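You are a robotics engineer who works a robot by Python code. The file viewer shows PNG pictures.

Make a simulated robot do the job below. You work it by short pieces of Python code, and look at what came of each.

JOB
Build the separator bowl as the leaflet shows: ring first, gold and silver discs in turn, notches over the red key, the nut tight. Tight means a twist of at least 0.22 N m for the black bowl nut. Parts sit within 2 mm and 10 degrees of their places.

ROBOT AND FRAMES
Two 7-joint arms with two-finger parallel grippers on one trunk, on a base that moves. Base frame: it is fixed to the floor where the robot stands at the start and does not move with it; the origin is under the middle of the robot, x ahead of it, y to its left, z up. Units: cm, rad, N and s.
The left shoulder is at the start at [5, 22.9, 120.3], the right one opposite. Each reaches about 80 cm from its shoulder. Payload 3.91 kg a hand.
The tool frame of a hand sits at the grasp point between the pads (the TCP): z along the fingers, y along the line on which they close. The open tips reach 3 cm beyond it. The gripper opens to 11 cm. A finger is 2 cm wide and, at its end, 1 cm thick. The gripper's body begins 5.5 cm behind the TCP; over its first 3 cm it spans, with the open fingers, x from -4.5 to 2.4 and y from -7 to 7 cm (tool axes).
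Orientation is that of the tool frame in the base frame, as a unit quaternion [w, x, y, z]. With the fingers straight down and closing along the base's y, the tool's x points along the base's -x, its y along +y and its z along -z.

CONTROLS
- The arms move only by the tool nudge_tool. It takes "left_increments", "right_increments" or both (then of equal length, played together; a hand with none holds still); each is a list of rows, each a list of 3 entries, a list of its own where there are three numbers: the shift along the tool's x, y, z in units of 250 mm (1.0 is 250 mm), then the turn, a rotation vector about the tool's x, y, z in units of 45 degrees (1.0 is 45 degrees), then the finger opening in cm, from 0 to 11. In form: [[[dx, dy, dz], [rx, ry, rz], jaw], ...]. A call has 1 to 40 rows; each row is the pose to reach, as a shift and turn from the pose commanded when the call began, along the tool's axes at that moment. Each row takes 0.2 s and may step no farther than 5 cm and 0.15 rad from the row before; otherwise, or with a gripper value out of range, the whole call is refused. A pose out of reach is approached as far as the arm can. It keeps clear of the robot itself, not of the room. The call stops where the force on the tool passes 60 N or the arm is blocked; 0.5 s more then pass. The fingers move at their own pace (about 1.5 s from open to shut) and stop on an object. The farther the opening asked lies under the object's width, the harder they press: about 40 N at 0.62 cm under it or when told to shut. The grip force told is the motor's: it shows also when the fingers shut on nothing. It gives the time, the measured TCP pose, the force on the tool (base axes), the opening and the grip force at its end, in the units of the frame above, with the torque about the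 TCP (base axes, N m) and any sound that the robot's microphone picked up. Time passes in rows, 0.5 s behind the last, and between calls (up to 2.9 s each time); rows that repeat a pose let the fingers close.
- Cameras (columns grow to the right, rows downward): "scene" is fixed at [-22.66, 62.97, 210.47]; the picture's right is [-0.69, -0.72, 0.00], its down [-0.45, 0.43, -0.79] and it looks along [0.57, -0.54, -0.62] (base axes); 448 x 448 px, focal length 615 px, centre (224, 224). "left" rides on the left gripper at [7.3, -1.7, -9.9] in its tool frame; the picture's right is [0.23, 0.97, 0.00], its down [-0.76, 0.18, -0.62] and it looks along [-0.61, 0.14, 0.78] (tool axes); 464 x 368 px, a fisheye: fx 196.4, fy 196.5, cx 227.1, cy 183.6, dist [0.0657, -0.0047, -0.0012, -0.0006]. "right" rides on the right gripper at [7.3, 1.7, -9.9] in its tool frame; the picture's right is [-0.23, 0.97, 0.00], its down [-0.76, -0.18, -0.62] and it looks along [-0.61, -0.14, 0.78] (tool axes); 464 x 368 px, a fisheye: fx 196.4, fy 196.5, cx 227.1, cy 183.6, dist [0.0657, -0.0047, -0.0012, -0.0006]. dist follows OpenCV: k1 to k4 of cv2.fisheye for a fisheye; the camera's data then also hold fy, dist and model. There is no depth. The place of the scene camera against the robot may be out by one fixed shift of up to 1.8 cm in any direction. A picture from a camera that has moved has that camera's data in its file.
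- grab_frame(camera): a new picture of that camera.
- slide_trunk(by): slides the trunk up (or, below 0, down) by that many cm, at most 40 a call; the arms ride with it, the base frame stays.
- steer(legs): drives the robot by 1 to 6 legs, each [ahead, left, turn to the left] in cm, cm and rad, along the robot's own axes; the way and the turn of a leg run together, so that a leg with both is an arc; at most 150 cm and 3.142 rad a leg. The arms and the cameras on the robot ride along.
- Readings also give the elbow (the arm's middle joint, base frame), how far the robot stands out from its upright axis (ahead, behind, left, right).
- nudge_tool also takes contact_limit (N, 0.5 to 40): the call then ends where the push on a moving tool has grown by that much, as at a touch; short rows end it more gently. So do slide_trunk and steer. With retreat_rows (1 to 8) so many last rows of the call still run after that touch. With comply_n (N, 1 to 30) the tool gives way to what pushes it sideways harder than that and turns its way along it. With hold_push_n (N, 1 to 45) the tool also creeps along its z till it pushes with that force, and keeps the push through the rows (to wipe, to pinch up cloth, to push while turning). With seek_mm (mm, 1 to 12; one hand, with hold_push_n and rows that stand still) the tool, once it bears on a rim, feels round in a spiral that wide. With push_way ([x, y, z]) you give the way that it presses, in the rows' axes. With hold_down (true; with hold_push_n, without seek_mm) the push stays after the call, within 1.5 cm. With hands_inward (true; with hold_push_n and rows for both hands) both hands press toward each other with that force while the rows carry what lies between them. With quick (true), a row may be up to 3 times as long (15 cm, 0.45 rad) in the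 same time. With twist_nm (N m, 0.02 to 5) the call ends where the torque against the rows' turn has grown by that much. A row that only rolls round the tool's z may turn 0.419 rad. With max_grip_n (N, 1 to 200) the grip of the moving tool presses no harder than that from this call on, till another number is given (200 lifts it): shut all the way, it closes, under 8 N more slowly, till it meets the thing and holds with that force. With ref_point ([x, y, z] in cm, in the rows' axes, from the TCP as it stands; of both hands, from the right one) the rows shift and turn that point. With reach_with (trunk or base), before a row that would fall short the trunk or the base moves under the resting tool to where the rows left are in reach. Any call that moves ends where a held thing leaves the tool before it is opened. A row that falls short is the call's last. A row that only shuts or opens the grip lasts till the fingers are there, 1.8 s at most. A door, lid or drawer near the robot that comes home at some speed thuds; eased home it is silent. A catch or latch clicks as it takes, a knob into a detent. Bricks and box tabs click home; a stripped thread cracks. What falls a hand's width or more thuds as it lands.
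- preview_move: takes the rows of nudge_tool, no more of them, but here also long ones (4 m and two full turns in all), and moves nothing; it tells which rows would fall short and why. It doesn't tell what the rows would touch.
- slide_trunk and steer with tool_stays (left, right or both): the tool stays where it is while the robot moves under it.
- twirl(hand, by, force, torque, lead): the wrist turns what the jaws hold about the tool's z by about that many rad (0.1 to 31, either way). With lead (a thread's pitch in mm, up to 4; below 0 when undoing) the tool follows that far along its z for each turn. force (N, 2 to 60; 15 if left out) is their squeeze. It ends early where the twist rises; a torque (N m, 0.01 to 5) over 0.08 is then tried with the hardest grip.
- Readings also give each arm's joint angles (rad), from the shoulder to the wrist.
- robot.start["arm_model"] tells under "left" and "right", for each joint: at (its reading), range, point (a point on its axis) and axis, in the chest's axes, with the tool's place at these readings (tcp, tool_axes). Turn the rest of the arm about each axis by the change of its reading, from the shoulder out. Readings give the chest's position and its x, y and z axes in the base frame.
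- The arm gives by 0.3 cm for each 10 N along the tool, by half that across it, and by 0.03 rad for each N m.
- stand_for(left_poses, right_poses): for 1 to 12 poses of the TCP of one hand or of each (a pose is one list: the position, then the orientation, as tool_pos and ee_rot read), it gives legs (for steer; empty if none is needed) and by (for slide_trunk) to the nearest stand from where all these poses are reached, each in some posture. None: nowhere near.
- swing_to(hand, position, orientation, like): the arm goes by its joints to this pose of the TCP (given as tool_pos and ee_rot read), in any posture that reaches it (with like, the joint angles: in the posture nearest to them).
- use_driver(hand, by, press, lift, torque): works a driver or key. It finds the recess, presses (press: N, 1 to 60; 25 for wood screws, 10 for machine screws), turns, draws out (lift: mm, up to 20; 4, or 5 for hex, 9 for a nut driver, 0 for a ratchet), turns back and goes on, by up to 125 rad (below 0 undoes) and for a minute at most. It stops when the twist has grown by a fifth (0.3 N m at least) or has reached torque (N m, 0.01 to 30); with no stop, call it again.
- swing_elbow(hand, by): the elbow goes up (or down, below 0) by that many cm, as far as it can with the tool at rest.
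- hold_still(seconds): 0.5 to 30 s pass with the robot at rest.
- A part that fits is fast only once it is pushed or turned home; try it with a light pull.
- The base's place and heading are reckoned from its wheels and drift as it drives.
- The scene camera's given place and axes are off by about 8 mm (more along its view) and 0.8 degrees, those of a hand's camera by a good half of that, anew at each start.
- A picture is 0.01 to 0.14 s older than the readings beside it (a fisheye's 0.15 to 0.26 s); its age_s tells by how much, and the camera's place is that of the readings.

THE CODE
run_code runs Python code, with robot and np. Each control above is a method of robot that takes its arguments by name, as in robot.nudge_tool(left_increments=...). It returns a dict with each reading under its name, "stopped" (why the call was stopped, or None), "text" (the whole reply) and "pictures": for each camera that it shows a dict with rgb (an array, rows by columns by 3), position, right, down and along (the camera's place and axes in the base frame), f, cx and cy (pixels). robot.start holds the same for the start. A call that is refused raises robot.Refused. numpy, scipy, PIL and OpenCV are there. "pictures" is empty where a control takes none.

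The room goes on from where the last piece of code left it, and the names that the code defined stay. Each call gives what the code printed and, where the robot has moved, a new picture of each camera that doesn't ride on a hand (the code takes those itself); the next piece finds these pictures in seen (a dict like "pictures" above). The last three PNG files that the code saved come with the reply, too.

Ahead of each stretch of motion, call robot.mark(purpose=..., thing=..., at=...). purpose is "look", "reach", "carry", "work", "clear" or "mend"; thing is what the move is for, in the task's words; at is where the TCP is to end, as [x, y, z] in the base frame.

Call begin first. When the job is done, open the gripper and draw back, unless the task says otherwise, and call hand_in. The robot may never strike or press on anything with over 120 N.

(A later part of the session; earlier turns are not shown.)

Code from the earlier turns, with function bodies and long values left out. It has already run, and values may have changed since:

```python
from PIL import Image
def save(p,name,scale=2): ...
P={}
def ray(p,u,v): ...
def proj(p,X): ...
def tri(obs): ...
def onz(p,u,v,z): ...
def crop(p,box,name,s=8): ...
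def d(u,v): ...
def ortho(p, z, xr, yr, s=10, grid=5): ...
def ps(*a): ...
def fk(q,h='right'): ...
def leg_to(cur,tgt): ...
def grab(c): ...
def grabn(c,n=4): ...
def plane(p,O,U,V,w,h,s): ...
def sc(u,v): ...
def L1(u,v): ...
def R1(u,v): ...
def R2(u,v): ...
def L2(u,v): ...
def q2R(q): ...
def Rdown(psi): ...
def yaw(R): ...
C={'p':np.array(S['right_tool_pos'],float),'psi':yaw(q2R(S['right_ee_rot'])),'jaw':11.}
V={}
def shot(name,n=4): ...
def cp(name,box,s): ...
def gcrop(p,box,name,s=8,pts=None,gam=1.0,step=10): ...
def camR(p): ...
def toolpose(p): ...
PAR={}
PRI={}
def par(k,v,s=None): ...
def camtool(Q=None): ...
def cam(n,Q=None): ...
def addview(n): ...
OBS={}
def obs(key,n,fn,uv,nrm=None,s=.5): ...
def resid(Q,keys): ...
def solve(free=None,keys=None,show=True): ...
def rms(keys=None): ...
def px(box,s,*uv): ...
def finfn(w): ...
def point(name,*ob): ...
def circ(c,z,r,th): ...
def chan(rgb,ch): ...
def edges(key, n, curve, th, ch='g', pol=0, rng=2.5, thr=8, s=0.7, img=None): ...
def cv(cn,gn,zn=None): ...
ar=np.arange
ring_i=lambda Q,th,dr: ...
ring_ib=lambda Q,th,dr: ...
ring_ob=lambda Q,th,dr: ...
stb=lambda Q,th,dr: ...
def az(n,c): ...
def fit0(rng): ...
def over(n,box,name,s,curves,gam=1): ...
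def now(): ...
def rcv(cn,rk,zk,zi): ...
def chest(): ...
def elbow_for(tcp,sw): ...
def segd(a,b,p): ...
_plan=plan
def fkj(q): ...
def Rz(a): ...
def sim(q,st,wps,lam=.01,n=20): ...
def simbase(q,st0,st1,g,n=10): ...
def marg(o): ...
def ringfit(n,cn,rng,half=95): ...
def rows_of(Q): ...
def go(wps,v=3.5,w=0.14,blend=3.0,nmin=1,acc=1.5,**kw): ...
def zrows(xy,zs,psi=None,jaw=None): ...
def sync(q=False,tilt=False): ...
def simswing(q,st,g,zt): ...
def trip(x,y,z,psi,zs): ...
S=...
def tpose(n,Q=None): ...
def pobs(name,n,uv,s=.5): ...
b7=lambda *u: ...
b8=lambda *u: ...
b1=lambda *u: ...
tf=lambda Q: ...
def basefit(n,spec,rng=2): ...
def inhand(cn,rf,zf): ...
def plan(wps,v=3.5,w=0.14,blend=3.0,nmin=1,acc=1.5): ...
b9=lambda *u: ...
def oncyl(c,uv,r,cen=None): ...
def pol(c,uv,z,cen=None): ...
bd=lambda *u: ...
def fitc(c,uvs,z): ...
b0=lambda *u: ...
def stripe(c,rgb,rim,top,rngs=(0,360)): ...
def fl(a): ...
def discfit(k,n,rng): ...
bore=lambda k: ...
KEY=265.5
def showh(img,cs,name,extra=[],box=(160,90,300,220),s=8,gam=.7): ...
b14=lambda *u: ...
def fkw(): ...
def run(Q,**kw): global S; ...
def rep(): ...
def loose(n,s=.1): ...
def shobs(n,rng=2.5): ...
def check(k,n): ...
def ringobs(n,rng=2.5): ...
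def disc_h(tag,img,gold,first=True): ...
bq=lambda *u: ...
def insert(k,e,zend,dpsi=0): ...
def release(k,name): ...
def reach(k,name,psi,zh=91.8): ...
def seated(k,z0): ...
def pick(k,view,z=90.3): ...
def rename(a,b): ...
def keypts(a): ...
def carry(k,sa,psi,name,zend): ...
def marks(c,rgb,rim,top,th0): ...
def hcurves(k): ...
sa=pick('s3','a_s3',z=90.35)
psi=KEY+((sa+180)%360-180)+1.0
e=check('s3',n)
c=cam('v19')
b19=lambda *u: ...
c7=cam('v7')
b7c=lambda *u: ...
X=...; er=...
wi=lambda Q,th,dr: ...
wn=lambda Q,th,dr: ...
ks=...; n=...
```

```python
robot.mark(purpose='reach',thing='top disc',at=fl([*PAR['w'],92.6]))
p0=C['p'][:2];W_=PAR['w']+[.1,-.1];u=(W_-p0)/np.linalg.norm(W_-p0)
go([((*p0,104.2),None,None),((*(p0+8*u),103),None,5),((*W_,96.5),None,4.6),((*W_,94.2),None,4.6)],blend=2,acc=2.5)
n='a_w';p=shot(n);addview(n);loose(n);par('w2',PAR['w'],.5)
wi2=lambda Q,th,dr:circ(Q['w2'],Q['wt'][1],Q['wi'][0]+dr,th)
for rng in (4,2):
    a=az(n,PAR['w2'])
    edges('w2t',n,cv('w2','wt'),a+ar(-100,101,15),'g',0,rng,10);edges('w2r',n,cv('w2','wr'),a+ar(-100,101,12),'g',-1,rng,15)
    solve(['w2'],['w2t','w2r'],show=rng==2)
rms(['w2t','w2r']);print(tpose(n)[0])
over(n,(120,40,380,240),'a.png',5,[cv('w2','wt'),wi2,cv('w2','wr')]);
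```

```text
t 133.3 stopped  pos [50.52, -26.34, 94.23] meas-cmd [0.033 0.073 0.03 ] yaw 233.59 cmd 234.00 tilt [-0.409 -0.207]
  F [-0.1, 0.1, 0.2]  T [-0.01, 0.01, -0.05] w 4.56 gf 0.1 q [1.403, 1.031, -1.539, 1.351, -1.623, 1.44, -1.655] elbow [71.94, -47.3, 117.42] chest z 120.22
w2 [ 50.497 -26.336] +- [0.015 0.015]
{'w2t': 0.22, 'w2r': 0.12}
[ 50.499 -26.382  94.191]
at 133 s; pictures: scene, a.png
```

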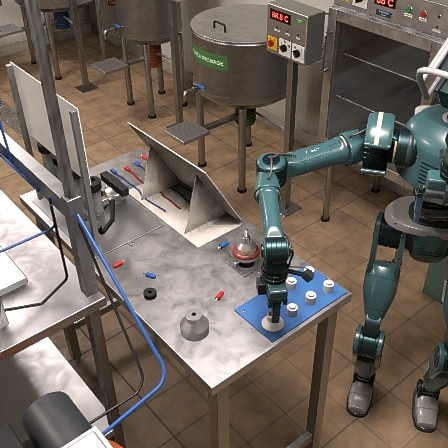

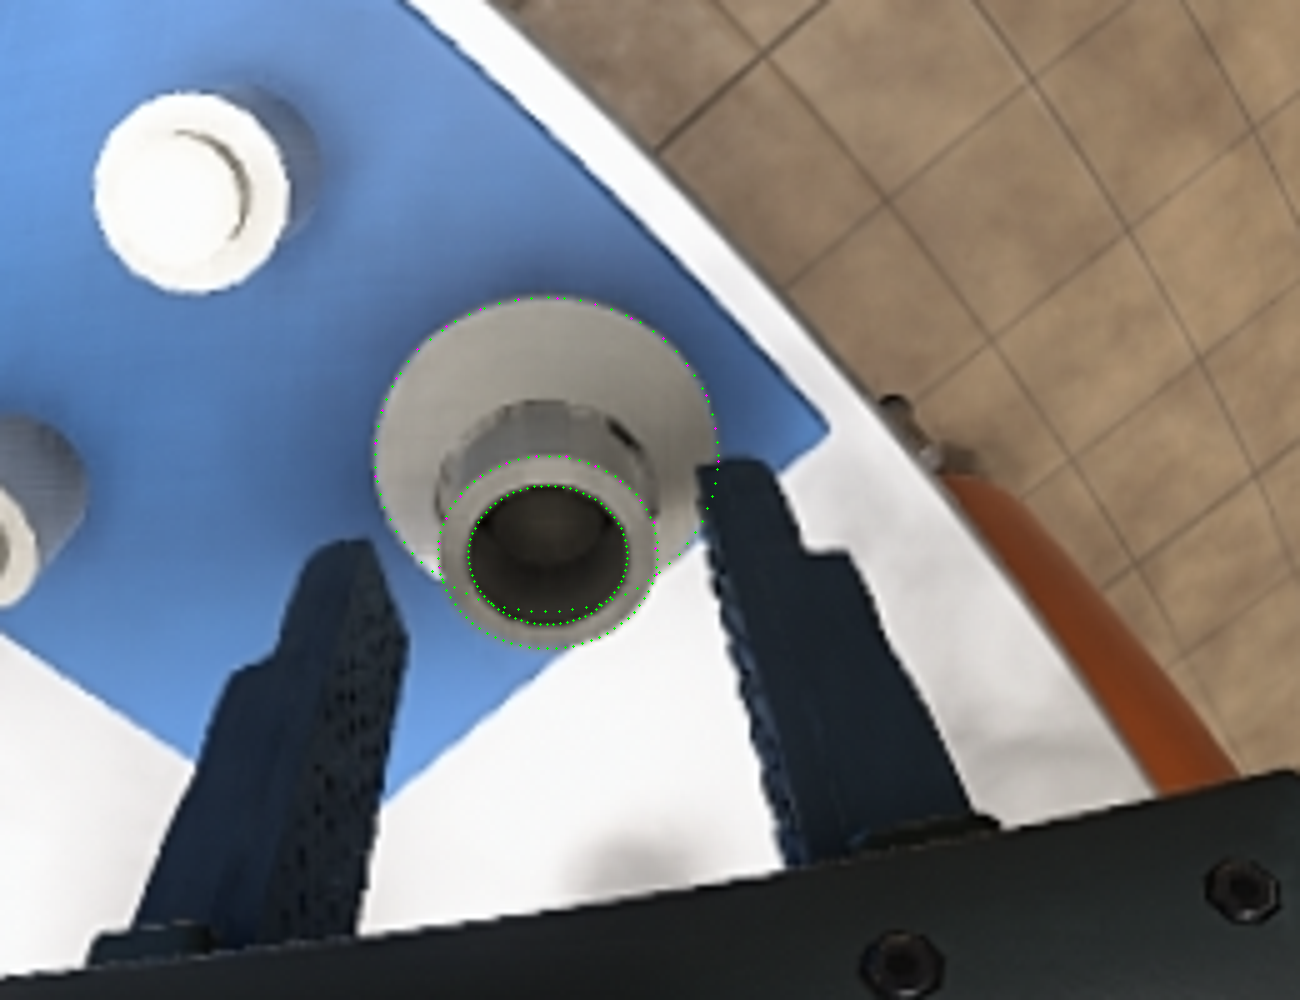

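```python
T=C['p'][:2]+.8*(PAR['w2']-tpose('a_w')[0][:2])
run(zrows(T,[93.7,93.0,92.62,92.55],None,4.2))
run(zrows(T,[92.55],None,0),max_grip_n=10)
n='g_w';p=shot(n);addview(n);loose(n);assert 2.8<S['right_width']<3.4
par('hw',[0,-.02,tpose(n)[0][2]-PAR['wt'][1],0,0],[1,.03,.06,.02,.005])
hw_t=inhand('hw',lambda Q:1.6,lambda Q:0);hw_i=inhand('hw',lambda Q:1.19,lambda Q:0);hw_r=inhand('hw',lambda Q:3.02,lambda Q:3.32)
def wfit(n,rim=80):
    for rng in (4,2):
        edges('hwt',None,hw_t,13+ar(-100,101,10),'g',0,rng,8,img=n);edges('hwi',None,hw_i,13+ar(-120,121,10),'g',1,rng,15,img=n);edges('hwr',None,hw_r,13+ar(-rim,rim-9,8),'g',0,rng,10,img=n)
        solve(['hw'],['hwt','hwi','hwr'],show=rng==2)
    rms(['hwt','hwi','hwr'])
wfit(n);assert abs(PAR['hw'][0])<.4;showh(n,[hw_t,hw_i,hw_r],'b.png',s=5)
T=np.array([74.14,-39.89])-(Rdown(C['psi'])@PAR['hw'][:3])[:2]
robot.mark(purpose='carry',thing='top disc',at=fl([*T,98.5]))
p0=C['p'][:2];u=(p0-T)/np.linalg.norm(p0-T)
Q=_plan([((*p0,97),None,None),((*(T+7*u),105.3),None,None),((*T,105.5),None,None),((*T,102.9),None,None)],v=3,blend=2,acc=1.5)
run(np.vstack([Q,zrows(T,[102.1,101.5,101.15,101.0,100.93,100.9])]))
n='p_w';p=shot(n);addview(n);loose(n)
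for rng in (3.5,2): ringobs(n,rng);solve(['d'+n],['rsA'+n],show=rng==2)
t,R=tpose(n);print(t,PAR['sp']-(t+R@PAR['hw'][:3])[:2])
showh(n,[hw_t,hw_i,hw_r],'a.png',[cv('sp','tp'),cv('rs','rsA')],box=(160,50,300,220),s=7)
```

```text
t 134.3 stopped  pos [50.47, -26.28, 92.58] meas-cmd [-0.016  0.097  0.03 ] yaw 233.59 cmd 234.00 tilt [-0.409 -0.207]
  F [0.2, -0.2, 0.2]  T [-0.01, -0.02, -0.01] w 4.26 gf 0.0 q [1.374, 1.021, -1.545, 1.335, -1.632, 1.405, -1.658] elbow [71.56, -47.58, 116.73] chest z 120.22
t 135.5 stopped  pos [50.46, -26.26, 92.54] meas-cmd [-0.026  0.117 -0.01 ] yaw 233.59 cmd 234.00 tilt [-0.307 -0.155]
  F [-0.5, 0.3, 0.3] [0.07, 0.08, 0.22] T [0.01, 0.01, -0.01] w 3.13 gf 10.1 q [1.374, 1.021, -1.545, 1.332, -1.632, 1.405, -1.66] elbow [71.56, -47.58, 116.73] chest z 120.22
hw [ 0.069 -0.025  1.411  0.007  0.002] +- [0.024 0.01  0.05  0.007 0.004]
{'hwt': 0.43, 'hwi': 0.15, 'hwr': 0.17}
t 139.5 stopped  pos [74.22, -39.93, 100.85] meas-cmd [ 0.06  -0.111 -0.05 ] yaw 233.64 cmd 234.00 tilt [-0.409 -0.207]
  F [0.0, 0.2, -0.6]  T [0.01, 0.03, 0.01] w 3.12 gf 9.9 q [1.543, 1.876, -1.552, 1.895, -1.559, 1.56, -1.957] elbow [88.21, -66.48, 120.03] chest z 119.92
dp_w [ 0.098 -0.058  0.001 -0.    -0.     0.   ] +- [0.038 0.04  0.07  0.001 0.001 0.003]
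[ 74.202 -39.921 100.875] [-0.085  0.009]
at 140 s; pictures: scene, b.png, a.png
```

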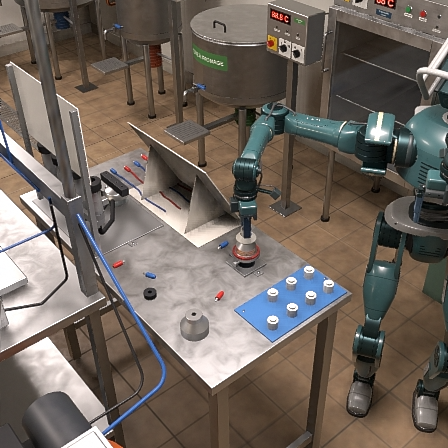

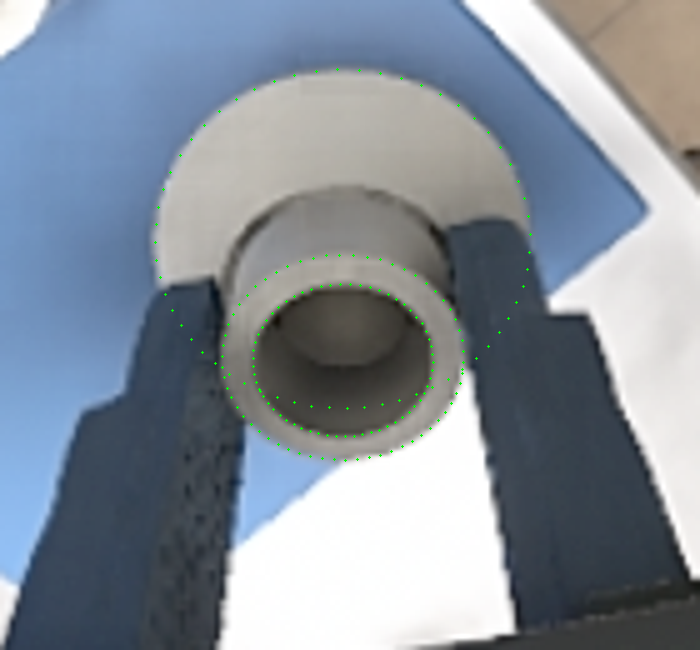

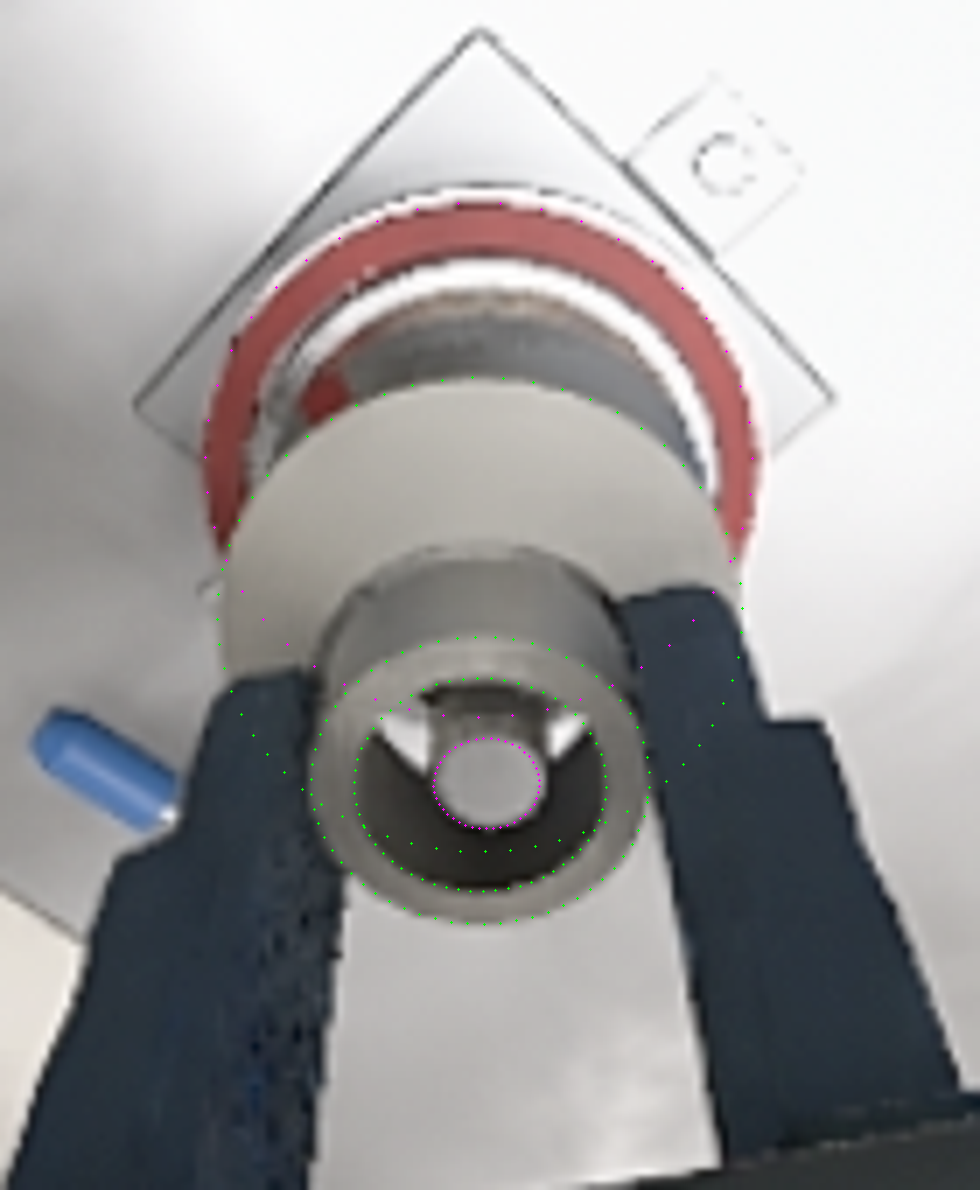

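```python
T=C['p'][:2]+np.array([-.05,.03])
run(zrows(T,[100.75,100.55,100.38,100.22,100.05,99.75,99.35,99.0,98.75,98.55,98.4,98.28,98.16,98.05]),contact_limit=5)
n='i_w';p=shot(n);addview(n);loose(n);print(toolpose(p)[0])
showh(n,[hw_t,hw_i,hw_r],'a.png',[cv('sp','sh'),cv('rs','rsA')],box=(160,50,300,220),s=7)
```

```text
t 142.9 stopped stopped in row 14 (right hand): the force on the tool changed by as much as was asked; the pos [74.08, -39.76, 98.44] meas-cmd [-0.03   0.029  0.03 ] yaw 233.59 cmd 234.00 tilt [-0.358 -0.053]
  F [0.0, 0.1, 0.2]  T [0.0, -0.01, 0.01] w 3.12 gf 10.3 q [1.504, 1.869, -1.604, 1.892, -1.576, 1.471, -1.953] elbow [88.4, -66.02, 120.58] chest z 119.92
[ 74.138 -39.796  98.381]
at 143 s; pictures: scene, a.png
```

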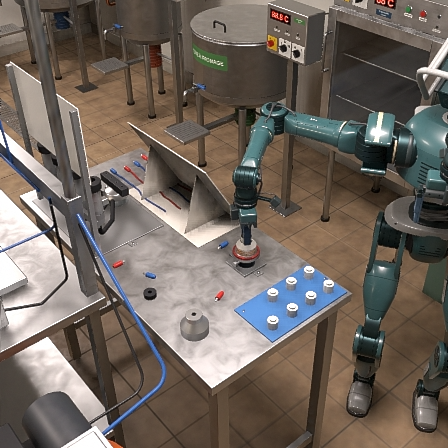

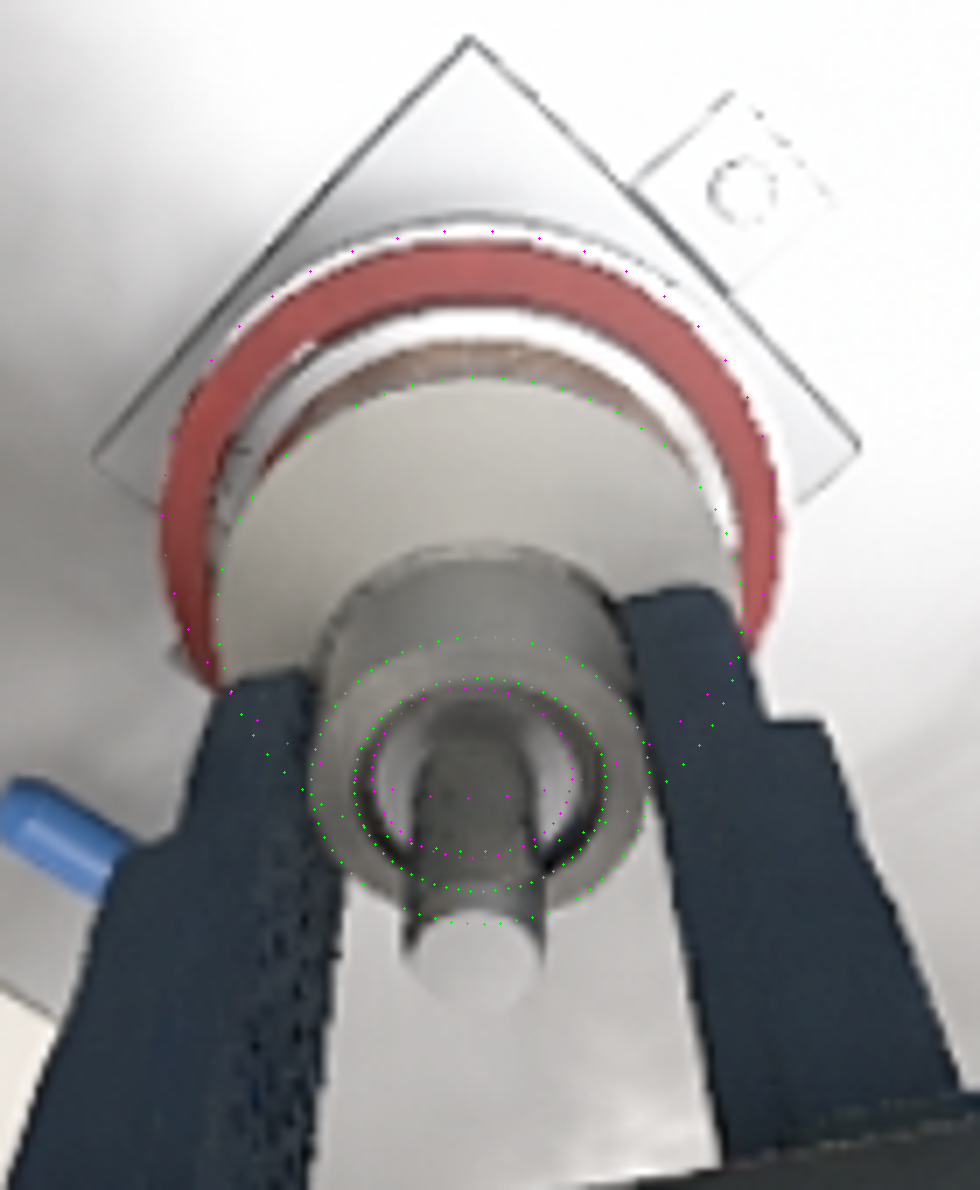

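```python
for uv in [(610,80),(676,77),(606,50),(677,45)]: print('knee',[onz(P['right'],*d(*uv),z) for z in(40,45)])
print('knee tri',tri([(P['right'],*d(642,72)),(P['left'],*d(522,13))]))
print('leg foot',[onz(P['right'],*d(*uv),0) for uv in[(497,230),(513,229)]],[onz(cam('a_s3'),*px((100,0),4,uv)[0],0) for uv in[(497,232),(538,232)]],'table corner',onz(cam('a_s3'),*px((100,0),4,(272,306))[0],85.96))
Image.fromarray(np.hstack([gcrop(V['v7'],(315,125,385,200),None,8),gcrop(V['v8'],(340,140,410,215),None,8)])).save('a.png')
Image.fromarray(np.hstack([gcrop(V['v4'],(360,70,430,145),None,8,gam=.6),gcrop(V['v5'],(375,75,445,150),None,8,gam=.6)])).save('b.png')
stD=np.r_[S['chest position'],np.degrees(S['robot x, y, heading'][2])]
for cx,cy,h in [(43,-79,120.5),(44,-79.5,120.5),(45,-80,120.5),(47.5,-82.5,135)]:
    st=np.array([cx,cy,120.,h]);q=simbase(S['right_joint angles'],stD,st,(70,-35,104,234))
    o=sim(q,st,[(65,-10.5,100,220),(65,-10.5,93,220),(65,-11,100,220),(72,-32,108,234),(74.1,-40,108,234),(74.1,-40,98,234),(74.1,-40,104,234),(84.3,-10.5,95,215),(84.3,-10.5,89.3,215),(84.3,-10.5,95,215),(76,-34,104,234),(74.1,-40,104,234),(74.1,-40,100,234)])
    print(st,'cl',[float(x[2]) for x in o],'err',max(x[3] for x in o),marg(o),o[8][0],o[8][1])
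```

```text
knee [array([ 16.192, -17.828,  40.   ]), array([ 16.395, -18.497,  45.   ])]
knee [array([17.393, -6.378, 40.   ]), array([17.53 , -7.681, 45.   ])]
knee [array([ 10.916, -17.449,  40.   ]), array([ 11.411, -18.139,  45.   ])]
knee [array([11.81 , -5.245, 40.   ]), array([12.256, -6.611, 45.   ])]
knee tri (array([ 16.56 , -12.866,  41.766]), [0.8554948310136464, 0.8554948310136425])
leg foot [array([ 46.568, -49.753,   0.   ]), array([ 47.38 , -45.455,   0.   ])] [array([ 46.821, -50.332,   0.   ]), array([ 46.738, -45.494,   0.   ])] table corner [ 43.771 -52.577  85.96 ]
[ 43.  -79.  120.  120.5] cl [9.7, 12.4, 12.3, 9.8, 15.0, 15.2, 15.3, 8.1, 10.3, 10.3, 8.3, 13.8, 15.7] err 0.0 4:0.15 [ 1.355  1.255 -1.803  0.661 -1.257  1.253 -2.286] [ 79.422 -38.838 117.093]
[ 44.  -79.5 120.  120.5] cl [9.4, 12.2, 12.1, 9.5, 14.7, 15.0, 15.0, 7.9, 9.8, 9.8, 8.1, 13.5, 15.5] err 0.0 4:0.15 [ 1.346  1.235 -1.778  0.655 -1.275  1.26  -2.268] [ 79.926 -38.974 116.919]
[ 45.  -80.  120.  120.5] cl [9.1, 12.1, 12.0, 9.2, 14.3, 14.7, 14.7, 7.8, 9.3, 9.3, 7.9, 13.3, 15.2] err 0.0 4:0.15 [ 1.339  1.213 -1.754  0.646 -1.293  1.268 -2.251] [ 80.387 -39.096 116.732]
[ 47.5 -82.5 120.  135. ] cl [9.8, 12.8, 12.5, 9.7, 14.8, 15.1, 15.2, 7.3, 10.3, 10.3, 7.3, 13.3, 15.5] err 0.0 2:0.07 [ 1.515  1.498 -2.142  0.691 -1.065  1.184 -2.302] [ 79.184 -38.243 118.707]
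at 143 s; pictures: a.png, b.png
```

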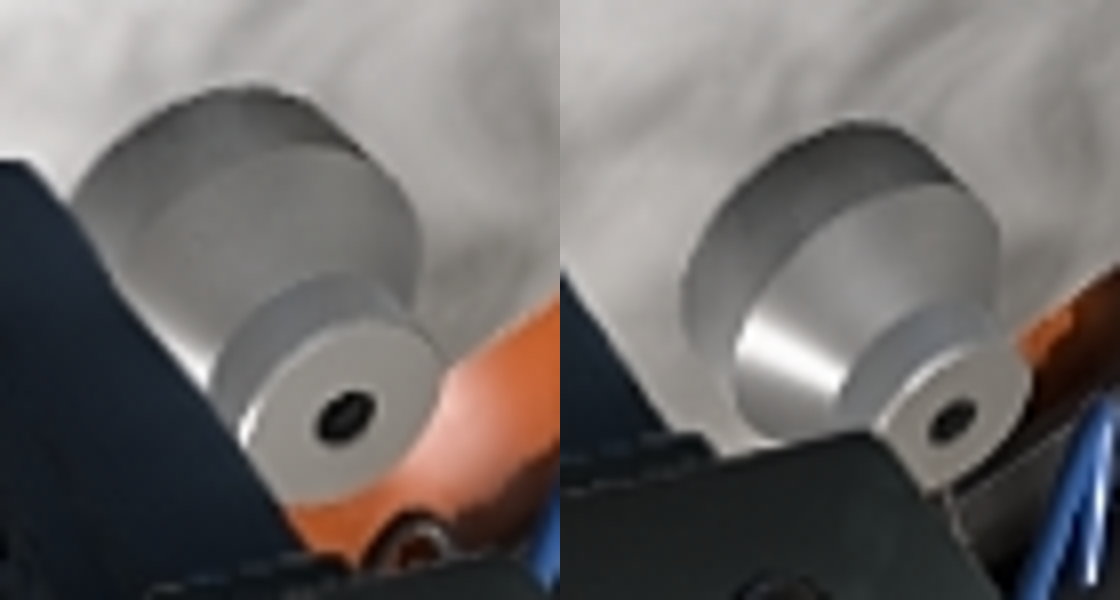

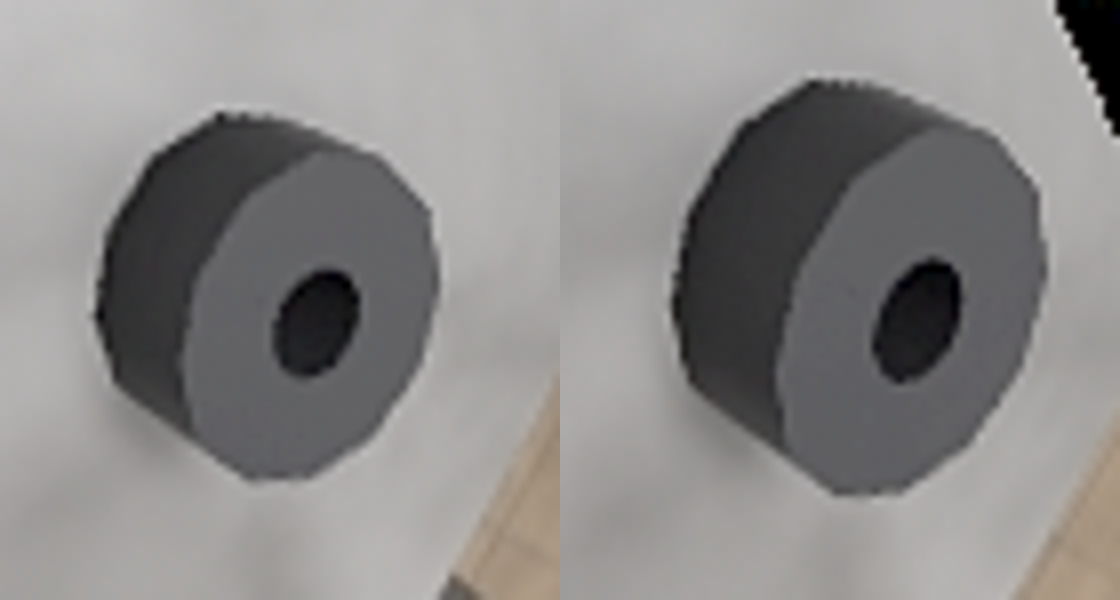

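```python
h7=lambda *u:px((315,125),8,*u);h8=lambda *u:px((340-70,140),8,*u)
X,er=tri([(cam('v7'),*h7((346,417))[0]),(cam('v8'),*h8((951,420))[0]),(cam('v0'),*px((0,0),2.4,(515,530))[0])]);print('hood top',X,er)
par('H',X[:2],1);par('Hb',[4.0,85.96],[.3,.03]);par('Hs',[4.0,88.7],[.3,1]);par('Ht',[2.25,X[2]],[.3,1]);par('Hn',[2.25,X[2]-1.3],[.3,1]);par('Hh',[.65,0],.2)
Hs=lambda Q,th,dr:circ(Q['H'],Q['Hs'][1],Q['Hb'][0]+dr,th);Hn=lambda Q,th,dr:circ(Q['H'],Q['Hn'][1],Q['Ht'][0]+dr,th);Hh=lambda Q,th,dr:circ(Q['H'],Q['Ht'][1],Q['Hh'][0]+dr,th)
def clicks(key,n,curve,uv,s=.7):
    th=ar(0,360,.5);c=cam(n);pr=proj(c,curve(PAR,th,0));j=np.linalg.norm(pr[None]-uv[:,None],axis=2).argmin(1);tk=th[j]
    t=proj(c,curve(PAR,tk+.01,0))-pr[j];nr=np.c_[t[:,1],-t[:,0]];nr/=np.linalg.norm(nr,axis=1)[:,None]
    obs(key,n,lambda Q:curve(Q,tk,0),uv,nr,s)
Htf=lambda Q:np.r_[Q['H'],Q['Ht'][1]]
obs('H7','v7',Htf,h7((346,417)));obs('H8','v8',Htf,h8((951,420)));obs('H0','v0',Htf,px((0,0),2.4,(515,530)))
for _ in range(4):
    clicks('Hb7','v7',cv('H','Hb'),h7((100,165),(170,105),(250,85)));clicks('Hb8','v8',cv('H','Hb'),h8((682,290),(715,205),(790,137),(860,120)))
    clicks('Hs7','v7',Hs,h7((180,195),(300,143),(400,190),(421,260)));clicks('Hs8','v8',Hs,h8((733,370),(790,255),(930,183),(1000,260)))
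    clicks('Ht7','v7',cv('H','Ht'),h7((248,440),(300,350),(385,320),(446,385),(400,460),(310,504)));clicks('Ht8','v8',cv('H','Ht'),h8((905,385),(990,342),(1031,385),(1000,452)))
    clicks('Hn7','v7',Hn,h7((213,380),(260,310),(350,272)));clicks('Hn8','v8',Hn,h8((838,400),(875,335),(955,300)))
    clicks('Hh7','v7',Hh,h7((316,425),(335,396),(360,390),(376,408),(358,438),(335,445)))
    ks=[k for k in OBS if k[0]=='H'];solve(['H','Hb','Hs','Ht','Hn','Hh'],ks,show=_==3)
rms(ks)
n4=lambda *u:px((360,70),8,*u);n5=lambda *u:px((375-70,75),8,*u)
par('N',[84,-10.5,1.9,87.7,0],[1,1,.3,1,30])
def nv(Q,i,z=None): 
    N=Q['N'];return circ(N,N[3] if z is None else z,N[2],N[4]+30*np.array(i,float))
obs('N4','v4',lambda Q:Q['N'][[0,1,3]],n4((316,323)));obs('N5','v5',lambda Q:Q['N'][[0,1,3]],n5((917,320)));solve(['N'],['N4','N5'])
top5=n5((935,125),(992,142),(1038,192),(1046,272),(1020,365),(965,448),(898,493),(836,493),(786,452),(777,368),(800,265),(858,172))
bot5=n5((815,79),(745,122),(688,210),(671,305),(690,385))
for u in top5: print(pol(cam('v5'),u,PAR['N'][3],PAR['N']),end=' ')
print()
for u in bot5: print(pol(cam('v5'),u,85.96,PAR['N']),end=' ')
a5=np.array([pol(cam('v5'),u,PAR['N'][3],PAR['N'])[0] for u in top5]);ph=np.degrees(np.angle(np.exp(12j*np.radians(a5)).mean()))/12
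PAR['N'][4]=ph;PRI['N'][0][4]=ph;it=np.round((a5-ph)/30);ib=it[[0,11,10,9,8]]
obs('Nt5','v5',lambda Q:nv(Q,it),top5,s=.8);obs('Nb5','v5',lambda Q:nv(Q,ib,85.96),bot5,s=.8)
print();solve(['N'],['N4','N5','Nt5','Nb5']);rms(['N4','N5','Nt5','Nb5'])
print([pol(cam('v5'),u,PAR['N'][3],PAR['N']) for u in n5((935,257),(962,300),(900,383),(873,340))])
```

```text
hood top [ 64.568 -10.975  92.436] [0.07039435468619168, 0.061440389696425464, 0.07870295264983795]
H [ 64.499 -10.714] +- [0.034 0.114]
Hb [ 3.88  85.957] +- [0.065 0.03 ]
Hs [ 4.    88.591] +- [0.3   0.113]
Ht [ 2.227 92.256] +- [0.053 0.097]
Hn [ 2.25  90.703] +- [0.3  0.13]
Hh [0.669 0.   ] +- [0.056 0.2  ]
{'H7': 0.05, 'H8': 0.18, 'H0': 0.39, 'Hb7': 0.49, 'Hb8': 0.53, 'Hs7': 0.21, 'Hs8': 0.09, 'Ht7': 0.31, 'Ht8': 0.47, 'Hn7': 0.22, 'Hn8': 0.27, 'Hh7': 0.17}
N [ 83.645 -10.878   1.9    87.824   0.   ] +- [ 0.041  0.434  0.3    0.361 30.   ]
(206.9, 1.873) (179.8, 1.803) (149.6, 1.889) (122.1, 1.89) (92.4, 1.861) (60.8, 1.86) (30.8, 1.836) (1.0, 1.79) (329.6, 1.832) (299.8, 1.783) (269.0, 1.821) (238.2, 1.861) 
(197.3, 1.731) (231.3, 1.556) (271.0, 1.504) (308.0, 1.553) (343.0, 1.73) 
N [ 83.639 -10.455   1.9    87.51    0.08 ] +- [0.015 0.047 0.022 0.042 0.584]
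{'N4': 0.7, 'N5': 0.05, 'Nt5': 0.36, 'Nb5': 0.19}
[(193.5, 0.628), (124.9, 0.634), (14.9, 0.648), (305.2, 0.612)]
at 143 s; pictures: none, as the robot has not moved
```

```python
robot.mark(purpose='clear',thing='top disc',at=fl([*C['p'][:2],104]))
run(zrows(C['p'],[C['p'][2]+.05],None,5.8))
n='r_w';p=shot(n);addview(n);loose(n);gcrop(p,(160,50,300,220),'b.png',5,gam=.7)
robot.mark(purpose='reach',thing='hood',at=[64.5,-10.7,93.95])
go([((*C['p'][:2],104.3),None,None),((68,-34,103.5),None,None)],blend=2)
x,y,h=S['robot x, y, heading']
S=robot.steer(legs=[leg_to((x,y,h),(42.3,-79,h))]);print(S['robot x, y, heading'],S['stopped']);sync();rep()
go([((*PAR['H'],98.5),None,None),((*PAR['H'],95.8),None,None)],blend=2,acc=2.5)
n='a_H';p=shot(n);addview(n);loose(n)
over(n,(120,40,380,240),'a.png',5,[cv('H','Hb'),Hs,cv('H','Ht'),Hh]);
```

```text
t 143.7 stopped  pos [74.08, -39.76, 98.44] meas-cmd [-0.03   0.029 -0.02 ] yaw 233.59 cmd 234.00 tilt [-0.358 -0.053]
  F [1.0, 0.2, -0.8]  T [0.01, 0.01, 0.01] w 5.85 gf 0.0 q [1.504, 1.871, -1.604, 1.894, -1.576, 1.471, -1.953] elbow [88.4, -66.02, 120.58] chest z 119.92
t 145.4 stopped  pos [68.01, -33.92, 103.48] meas-cmd [ 0.01  0.08 -0.02] yaw 233.49 cmd 234.00 tilt [-0.358 -0.309]
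  F [0.3, -0.2, 0.2]  T [0.01, 0.05, 0.0] w 5.85 gf 0.0 q [1.499, 1.606, -1.424, 1.731, -1.55, 1.644, -1.847] elbow [84.78, -58.89, 120.13] chest z 119.92
[42.12, -79.9, 2.106] stopped in leg 1: the robot was blocked (the scanner: something stands in the base's way); the commanded pose is now the measured one
sync [ 0.927 11.535 -0.049] -0.46 tilt [-0.239 -0.184]
t 151.2 stopped stopped in leg 1: the robot was blocked (the scanner: something stands in the base's way); pos [68.97, -22.55, 103.5] meas-cmd [ 0.043 -0.085  0.049] yaw 233.59 cmd 234.00 tilt [-0.307 -0.155]
  F [-0.1, -0.1, 0.4]  T [-0.01, 0.03, -0.01] w 5.85 gf 0.1 q [1.499, 1.607, -1.422, 1.735, -1.55, 1.644, -1.847] elbow [85.82, -47.38, 120.08] chest z 119.96
   {'stops so far': 1}
t 153.2 stopped  pos [64.61, -10.72, 95.74] meas-cmd [ 0.111 -0.006 -0.06 ] yaw 233.49 cmd 234.00 tilt [-0.307 -0.155]
  F [-0.1, 0.1, 0.0]  T [0.0, 0.0, 0.0] w 5.85 gf 0.0 q [1.37, 1.18, -1.445, 1.133, -1.607, 1.485, -2.026] elbow [76.66, -38.21, 117.31] chest z 119.96
   {'stops so far': 1}
at 153 s; pictures: scene, b.png, a.png
```

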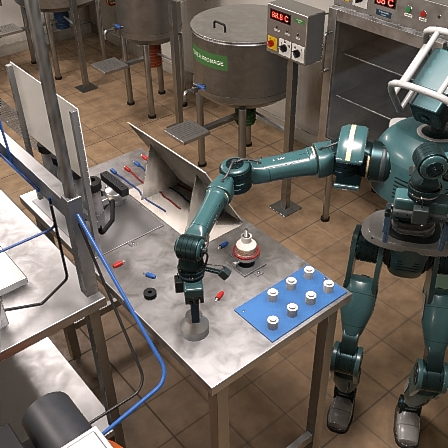

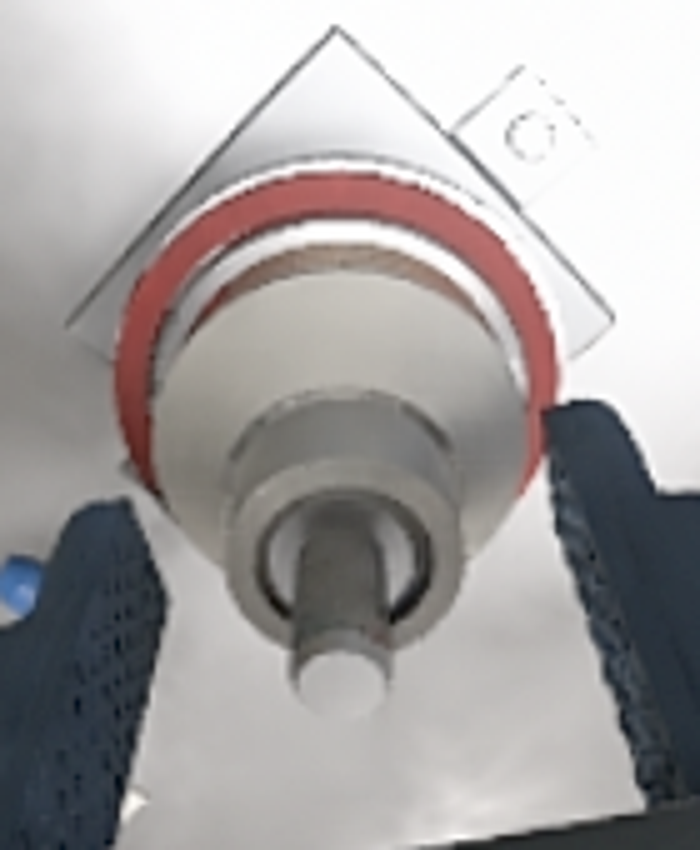

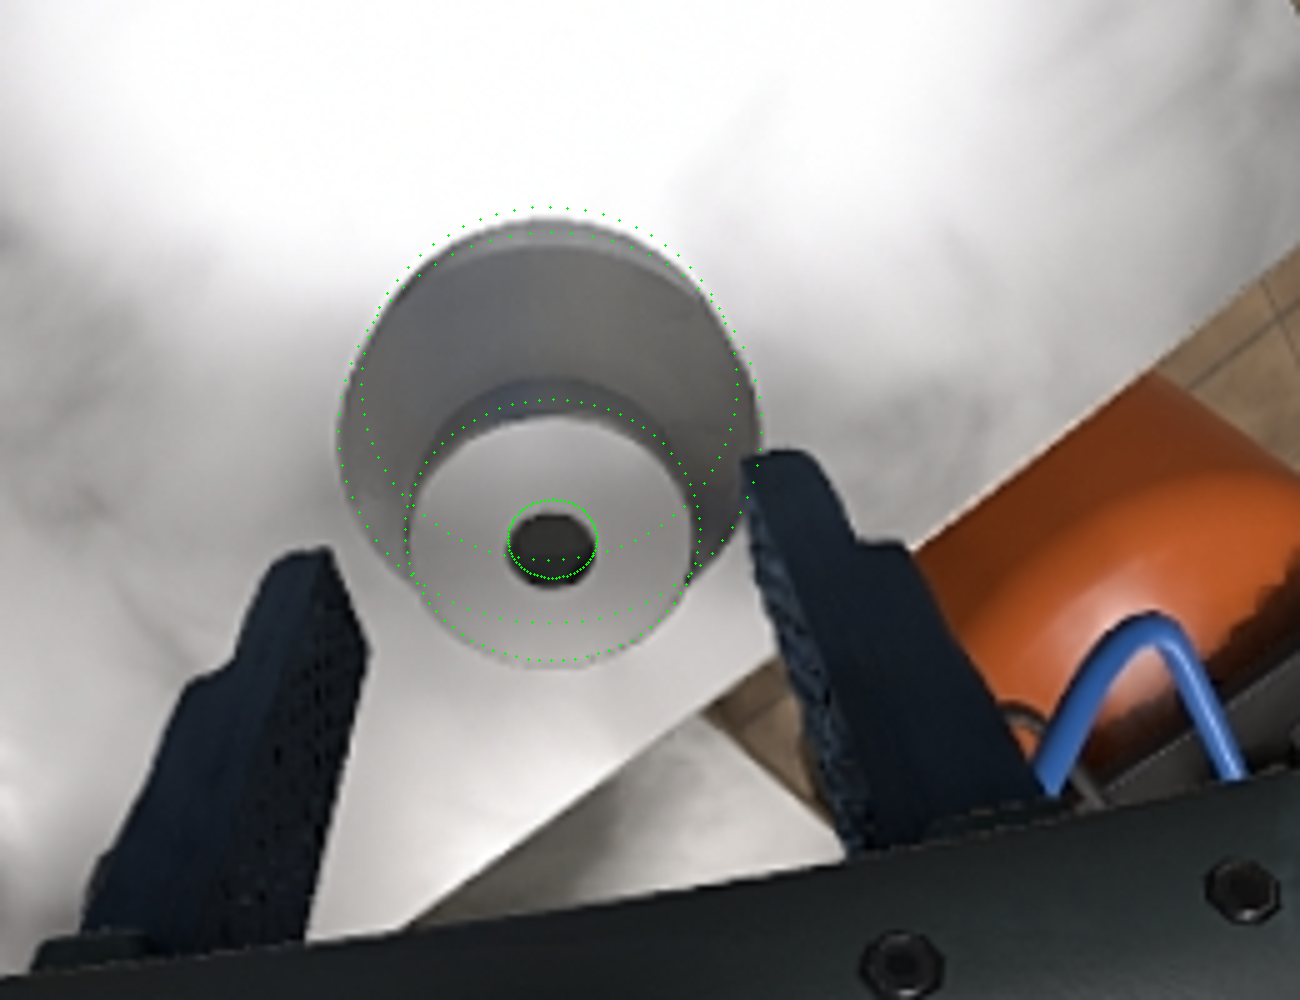

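```python
n='a_H';par('H2',PAR['H'],1);par('H2t',[2.2,92.2],[.05,.1]);par('H2b',[3.9,85.96],[.1,.03]);par('H2h',[.67,0],.05);par('H2s',[0,88.6],.1)
H2h=lambda Q,th,dr:circ(Q['H2'],Q['H2t'][1],Q['H2h'][0]+dr,th);H2s=lambda Q,th,dr:circ(Q['H2'],Q['H2s'][1],Q['H2b'][0]+dr,th)
for rng in (4,2):
    a=az(n,PAR['H2'])
    edges('H2t_',n,cv('H2','H2t'),a+ar(-90,91,12),'g',-1,rng,10);edges('H2b_',n,cv('H2','H2b'),a+ar(-35,36,10),'g',1,rng,25);edges('H2h_',n,H2h,ar(0,360,24),'g',1,rng,25)
    edges('H2s_',n,H2s,a+np.array([-80,-70,-60,60,70,80,90,100]),'g',1,rng,25)
    ks=['H2t_','H2b_','H2h_','H2s_'];solve(['H2','H2t','H2b','H2h','H2s'],ks,show=rng==2)
rms(ks);print(tpose(n)[0])
T=C['p'][:2]+.9*(PAR['H2']-tpose(n)[0][:2]);assert np.linalg.norm(T-C['p'][:2])<.6
run(zrows(T,[95.4,94.6,94.05,93.9],None,5.5))
run(zrows(T,[93.9],None,0),max_grip_n=20)
n='g_H';p=shot(n);addview(n);loose(n);assert 4.0<S['right_width']<4.7
HH=PAR['H2t'][1]-85.96
par('hH',[0,-.02,tpose(n)[0][2]-PAR['H2t'][1],0,0],[1,.03,.08,.02,.005])
hH_t=inhand('hH',lambda Q:Q['H2t'][0],lambda Q:0);hH_h=inhand('hH',lambda Q:Q['H2h'][0],lambda Q:0);hH_b=inhand('hH',lambda Q:Q['H2b'][0],lambda Q:HH)
def Hfit(n,bpol=1):
    for rng in (4,2):
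        edges('hHt',None,hH_t,13+ar(-80,71,10),'g',0,rng,8,img=n);edges('hHh',None,hH_h,ar(0,360,24),'g',1,rng,15,img=n);edges('hHb',None,hH_b,13+ar(-25,26,8),'g',bpol,rng,15,img=n)
        ks=[k for k in['hHt','hHh','hHb'] if k in OBS];solve(['hH'],ks,show=rng==2)
    rms(ks)
Hfit(n);assert abs(PAR['hH'][0])<.4;showh(n,[hH_t,hH_h,hH_b],'b.png',box=(160,70,300,220),s=5)
T=np.array([74.14,-39.89])-(Rdown(C['psi'])@PAR['hH'][:3])[:2]
robot.mark(purpose='carry',thing='hood',at=fl([*T,99.4]))
p0=C['p'][:2];u=(p0-T)/np.linalg.norm(p0-T)
Q=_plan([((*p0,97),None,None),((*(T+9*u),108.4),None,None),((*T,108.8),None,None),((*T,105),None,None)],v=3,blend=2,acc=1.5)
run(np.vstack([Q,zrows(T,[104.2,103.6,103.25,103.1,103.03,103.0])]))
n='p_H';p=shot(n);addview(n);loose(n,.4)
showh(n,[hH_t,hH_h,hH_b],'a.png',[cv('rs','rsA')],box=(160,40,300,210),s=7)
```

```text
H2 [ 64.703 -10.57 ] +- [0.028 0.027]
H2t [ 2.171 92.164] +- [0.018 0.069]
H2b [ 3.902 85.96 ] +- [0.028 0.03 ]
H2h [0.668 0.   ] +- [0.015 0.05 ]
H2s [ 0.   88.61] +- [0.1   0.093]
{'H2t_': 0.2, 'H2b_': 0.06, 'H2h_': 0.13, 'H2s_': 0.14}
[ 64.589 -10.783  95.833]
t 154.4 stopped  pos [64.7, -10.63, 93.92] meas-cmd [ 0.099 -0.108  0.02 ] yaw 233.49 cmd 234.00 tilt [-0.205 -0.103]
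  F [-0.3, -0.1, 0.7]  T [0.01, -0.04, 0.0] w 5.5 gf 0.0 q [1.332, 1.166, -1.45, 1.107, -1.604, 1.44, -2.037] elbow [76.49, -37.91, 117.04] chest z 119.96
   {'stops so far': 1}
t 155.6 stopped  pos [64.7, -10.61, 93.92] meas-cmd [ 0.099 -0.088  0.02 ] yaw 233.49 cmd 234.00 tilt [-0.205 -0.103]
  F [0.0, 0.2, -0.1] [-0.04, -0.07, -0.17] T [0.02, 0.05, 0.0] w 4.35 gf 19.8 q [1.332, 1.166, -1.45, 1.107, -1.604, 1.44, -2.037] elbow [76.49, -37.91, 117.04] chest z 119.96
   {'stops so far': 1}
hH [-0.033 -0.023  1.66   0.005 -0.   ] +- [0.027 0.013 0.055 0.005 0.005]
{'hHt': 0.34, 'hHh': 0.11, 'hHb': 0.11}
t 159.9 stopped  pos [73.99, -39.95, 103.13] meas-cmd [-0.112 -0.047  0.13 ] yaw 233.49 cmd 234.00 tilt [-0.205 -0.103]
  F [-0.5, 0.3, -2.2]  T [0.02, -0.03, 0.01] w 4.35 gf 19.4 q [1.445, 2.215, -1.424, 2.318, -1.478, 1.553, -1.868] elbow [90.39, -65.4, 122.68] chest z 120.0
   {'stops so far': 1}
at 160 s; pictures: scene, b.png, a.png
```

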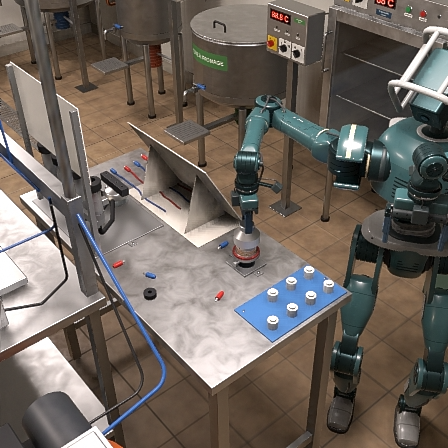

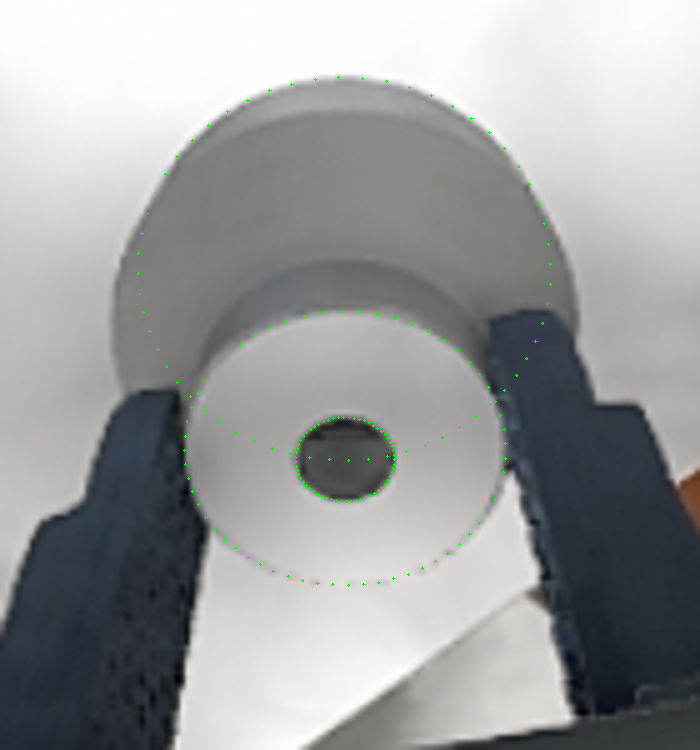

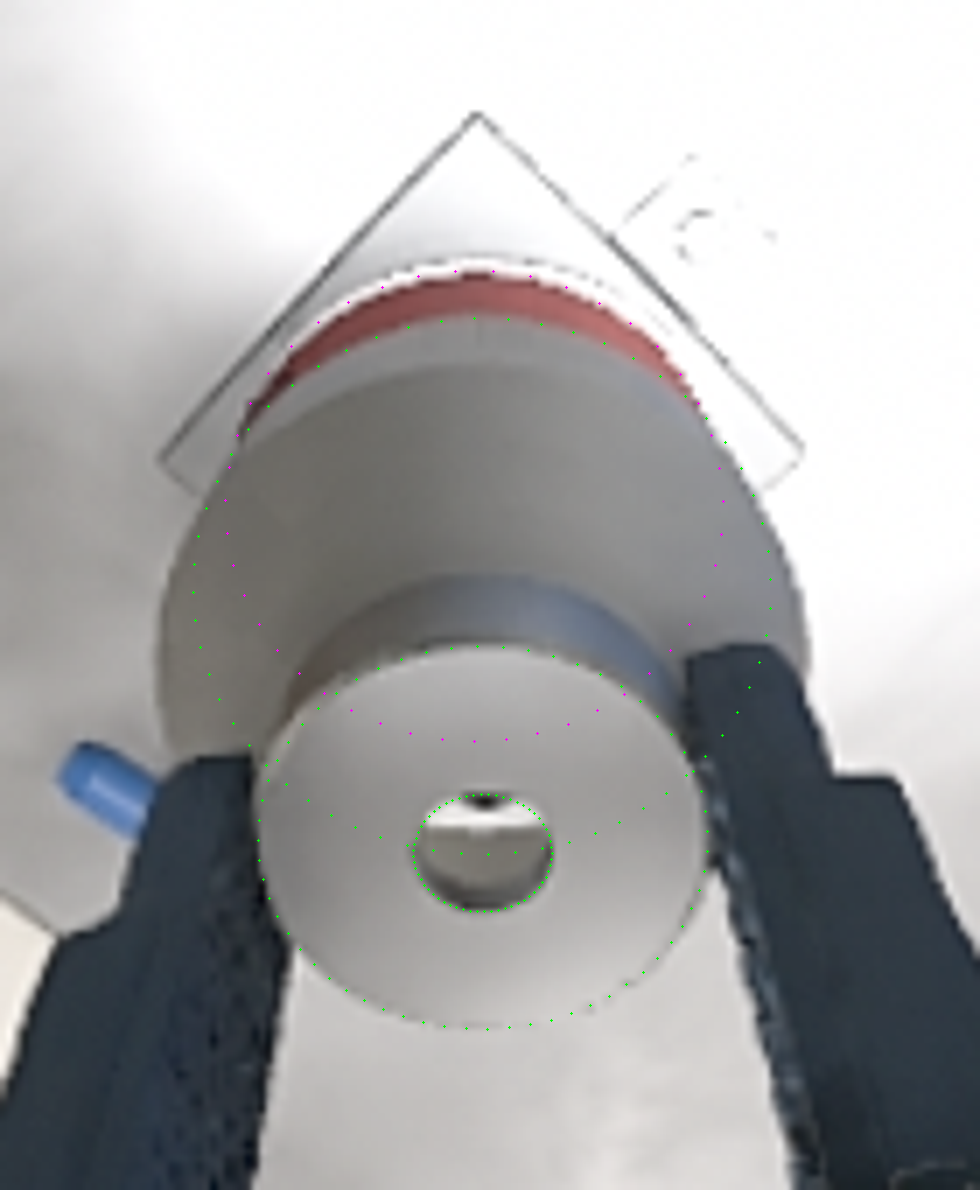

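```python
n='p_H';bh=lambda *u:px((160,40),7,*u)
pobs('pc1',n,bh((477,111)));pobs('pc2',n,bh((156,460)));pobs('pc3',n,bh((806,449)))
for rng in (3,2):
    edges('rsA'+n,n,cv('rs','rsA'),az(n,PAR['sp'])+ar(-42,43,7),'G',1,rng,25,s=1);ks=[q for q in OBS if OBS[q][0]==n];solve(['d'+n],ks,show=rng==2)
rms(ks);t,R=tpose(n);e=PAR['sp']-(t+R@PAR['hH'][:3])[:2];print(t,e);assert np.linalg.norm(e)<.3
T=C['p'][:2]+.8*e
run(zrows(T,[102.7,102.25,101.9,101.68,101.5,101.33,101.15,100.85,100.45,100.1,99.85,99.65,99.48,99.34,99.22,99.1,98.98,98.86]),contact_limit=6)
n='i_H';p=shot(n);addview(n);loose(n,.3);print(toolpose(p)[0])
showh(n,[hH_t,hH_h,hH_b],'a.png',[cv('rs','rsA'),cv('sp','tp')],box=(160,40,300,210),s=7)
```

```text
dp_H [ 0.001 -0.055  0.014  0.    -0.    -0.   ] +- [0.038 0.039 0.066 0.001 0.001 0.003]
{'pc1p_H': 0.08, 'pc2p_H': 0.1, 'pc3p_H': 0.33, 'rsAp_H': 0.26}
[ 73.937 -40.096 103.091] [0.122 0.104]
t 164.0 stopped stopped in row 18 (right hand): the force on the tool changed by as much as was asked; the pos [74.07, -39.89, 99.4] meas-cmd [-0.129 -0.071  0.081] yaw 233.49 cmd 234.00 tilt [-0.205 -0.103]
  F [0.4, 0.3, 0.1]  T [0.03, -0.06, 0.02] w 4.35 gf 19.9 q [1.442, 2.203, -1.573, 2.314, -1.58, 1.44, -1.861] elbow [90.63, -64.89, 122.15] chest z 120.24
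   {'stops so far': 1}
[ 74.002 -40.049  99.238]
at 164 s; pictures: scene, a.png
```

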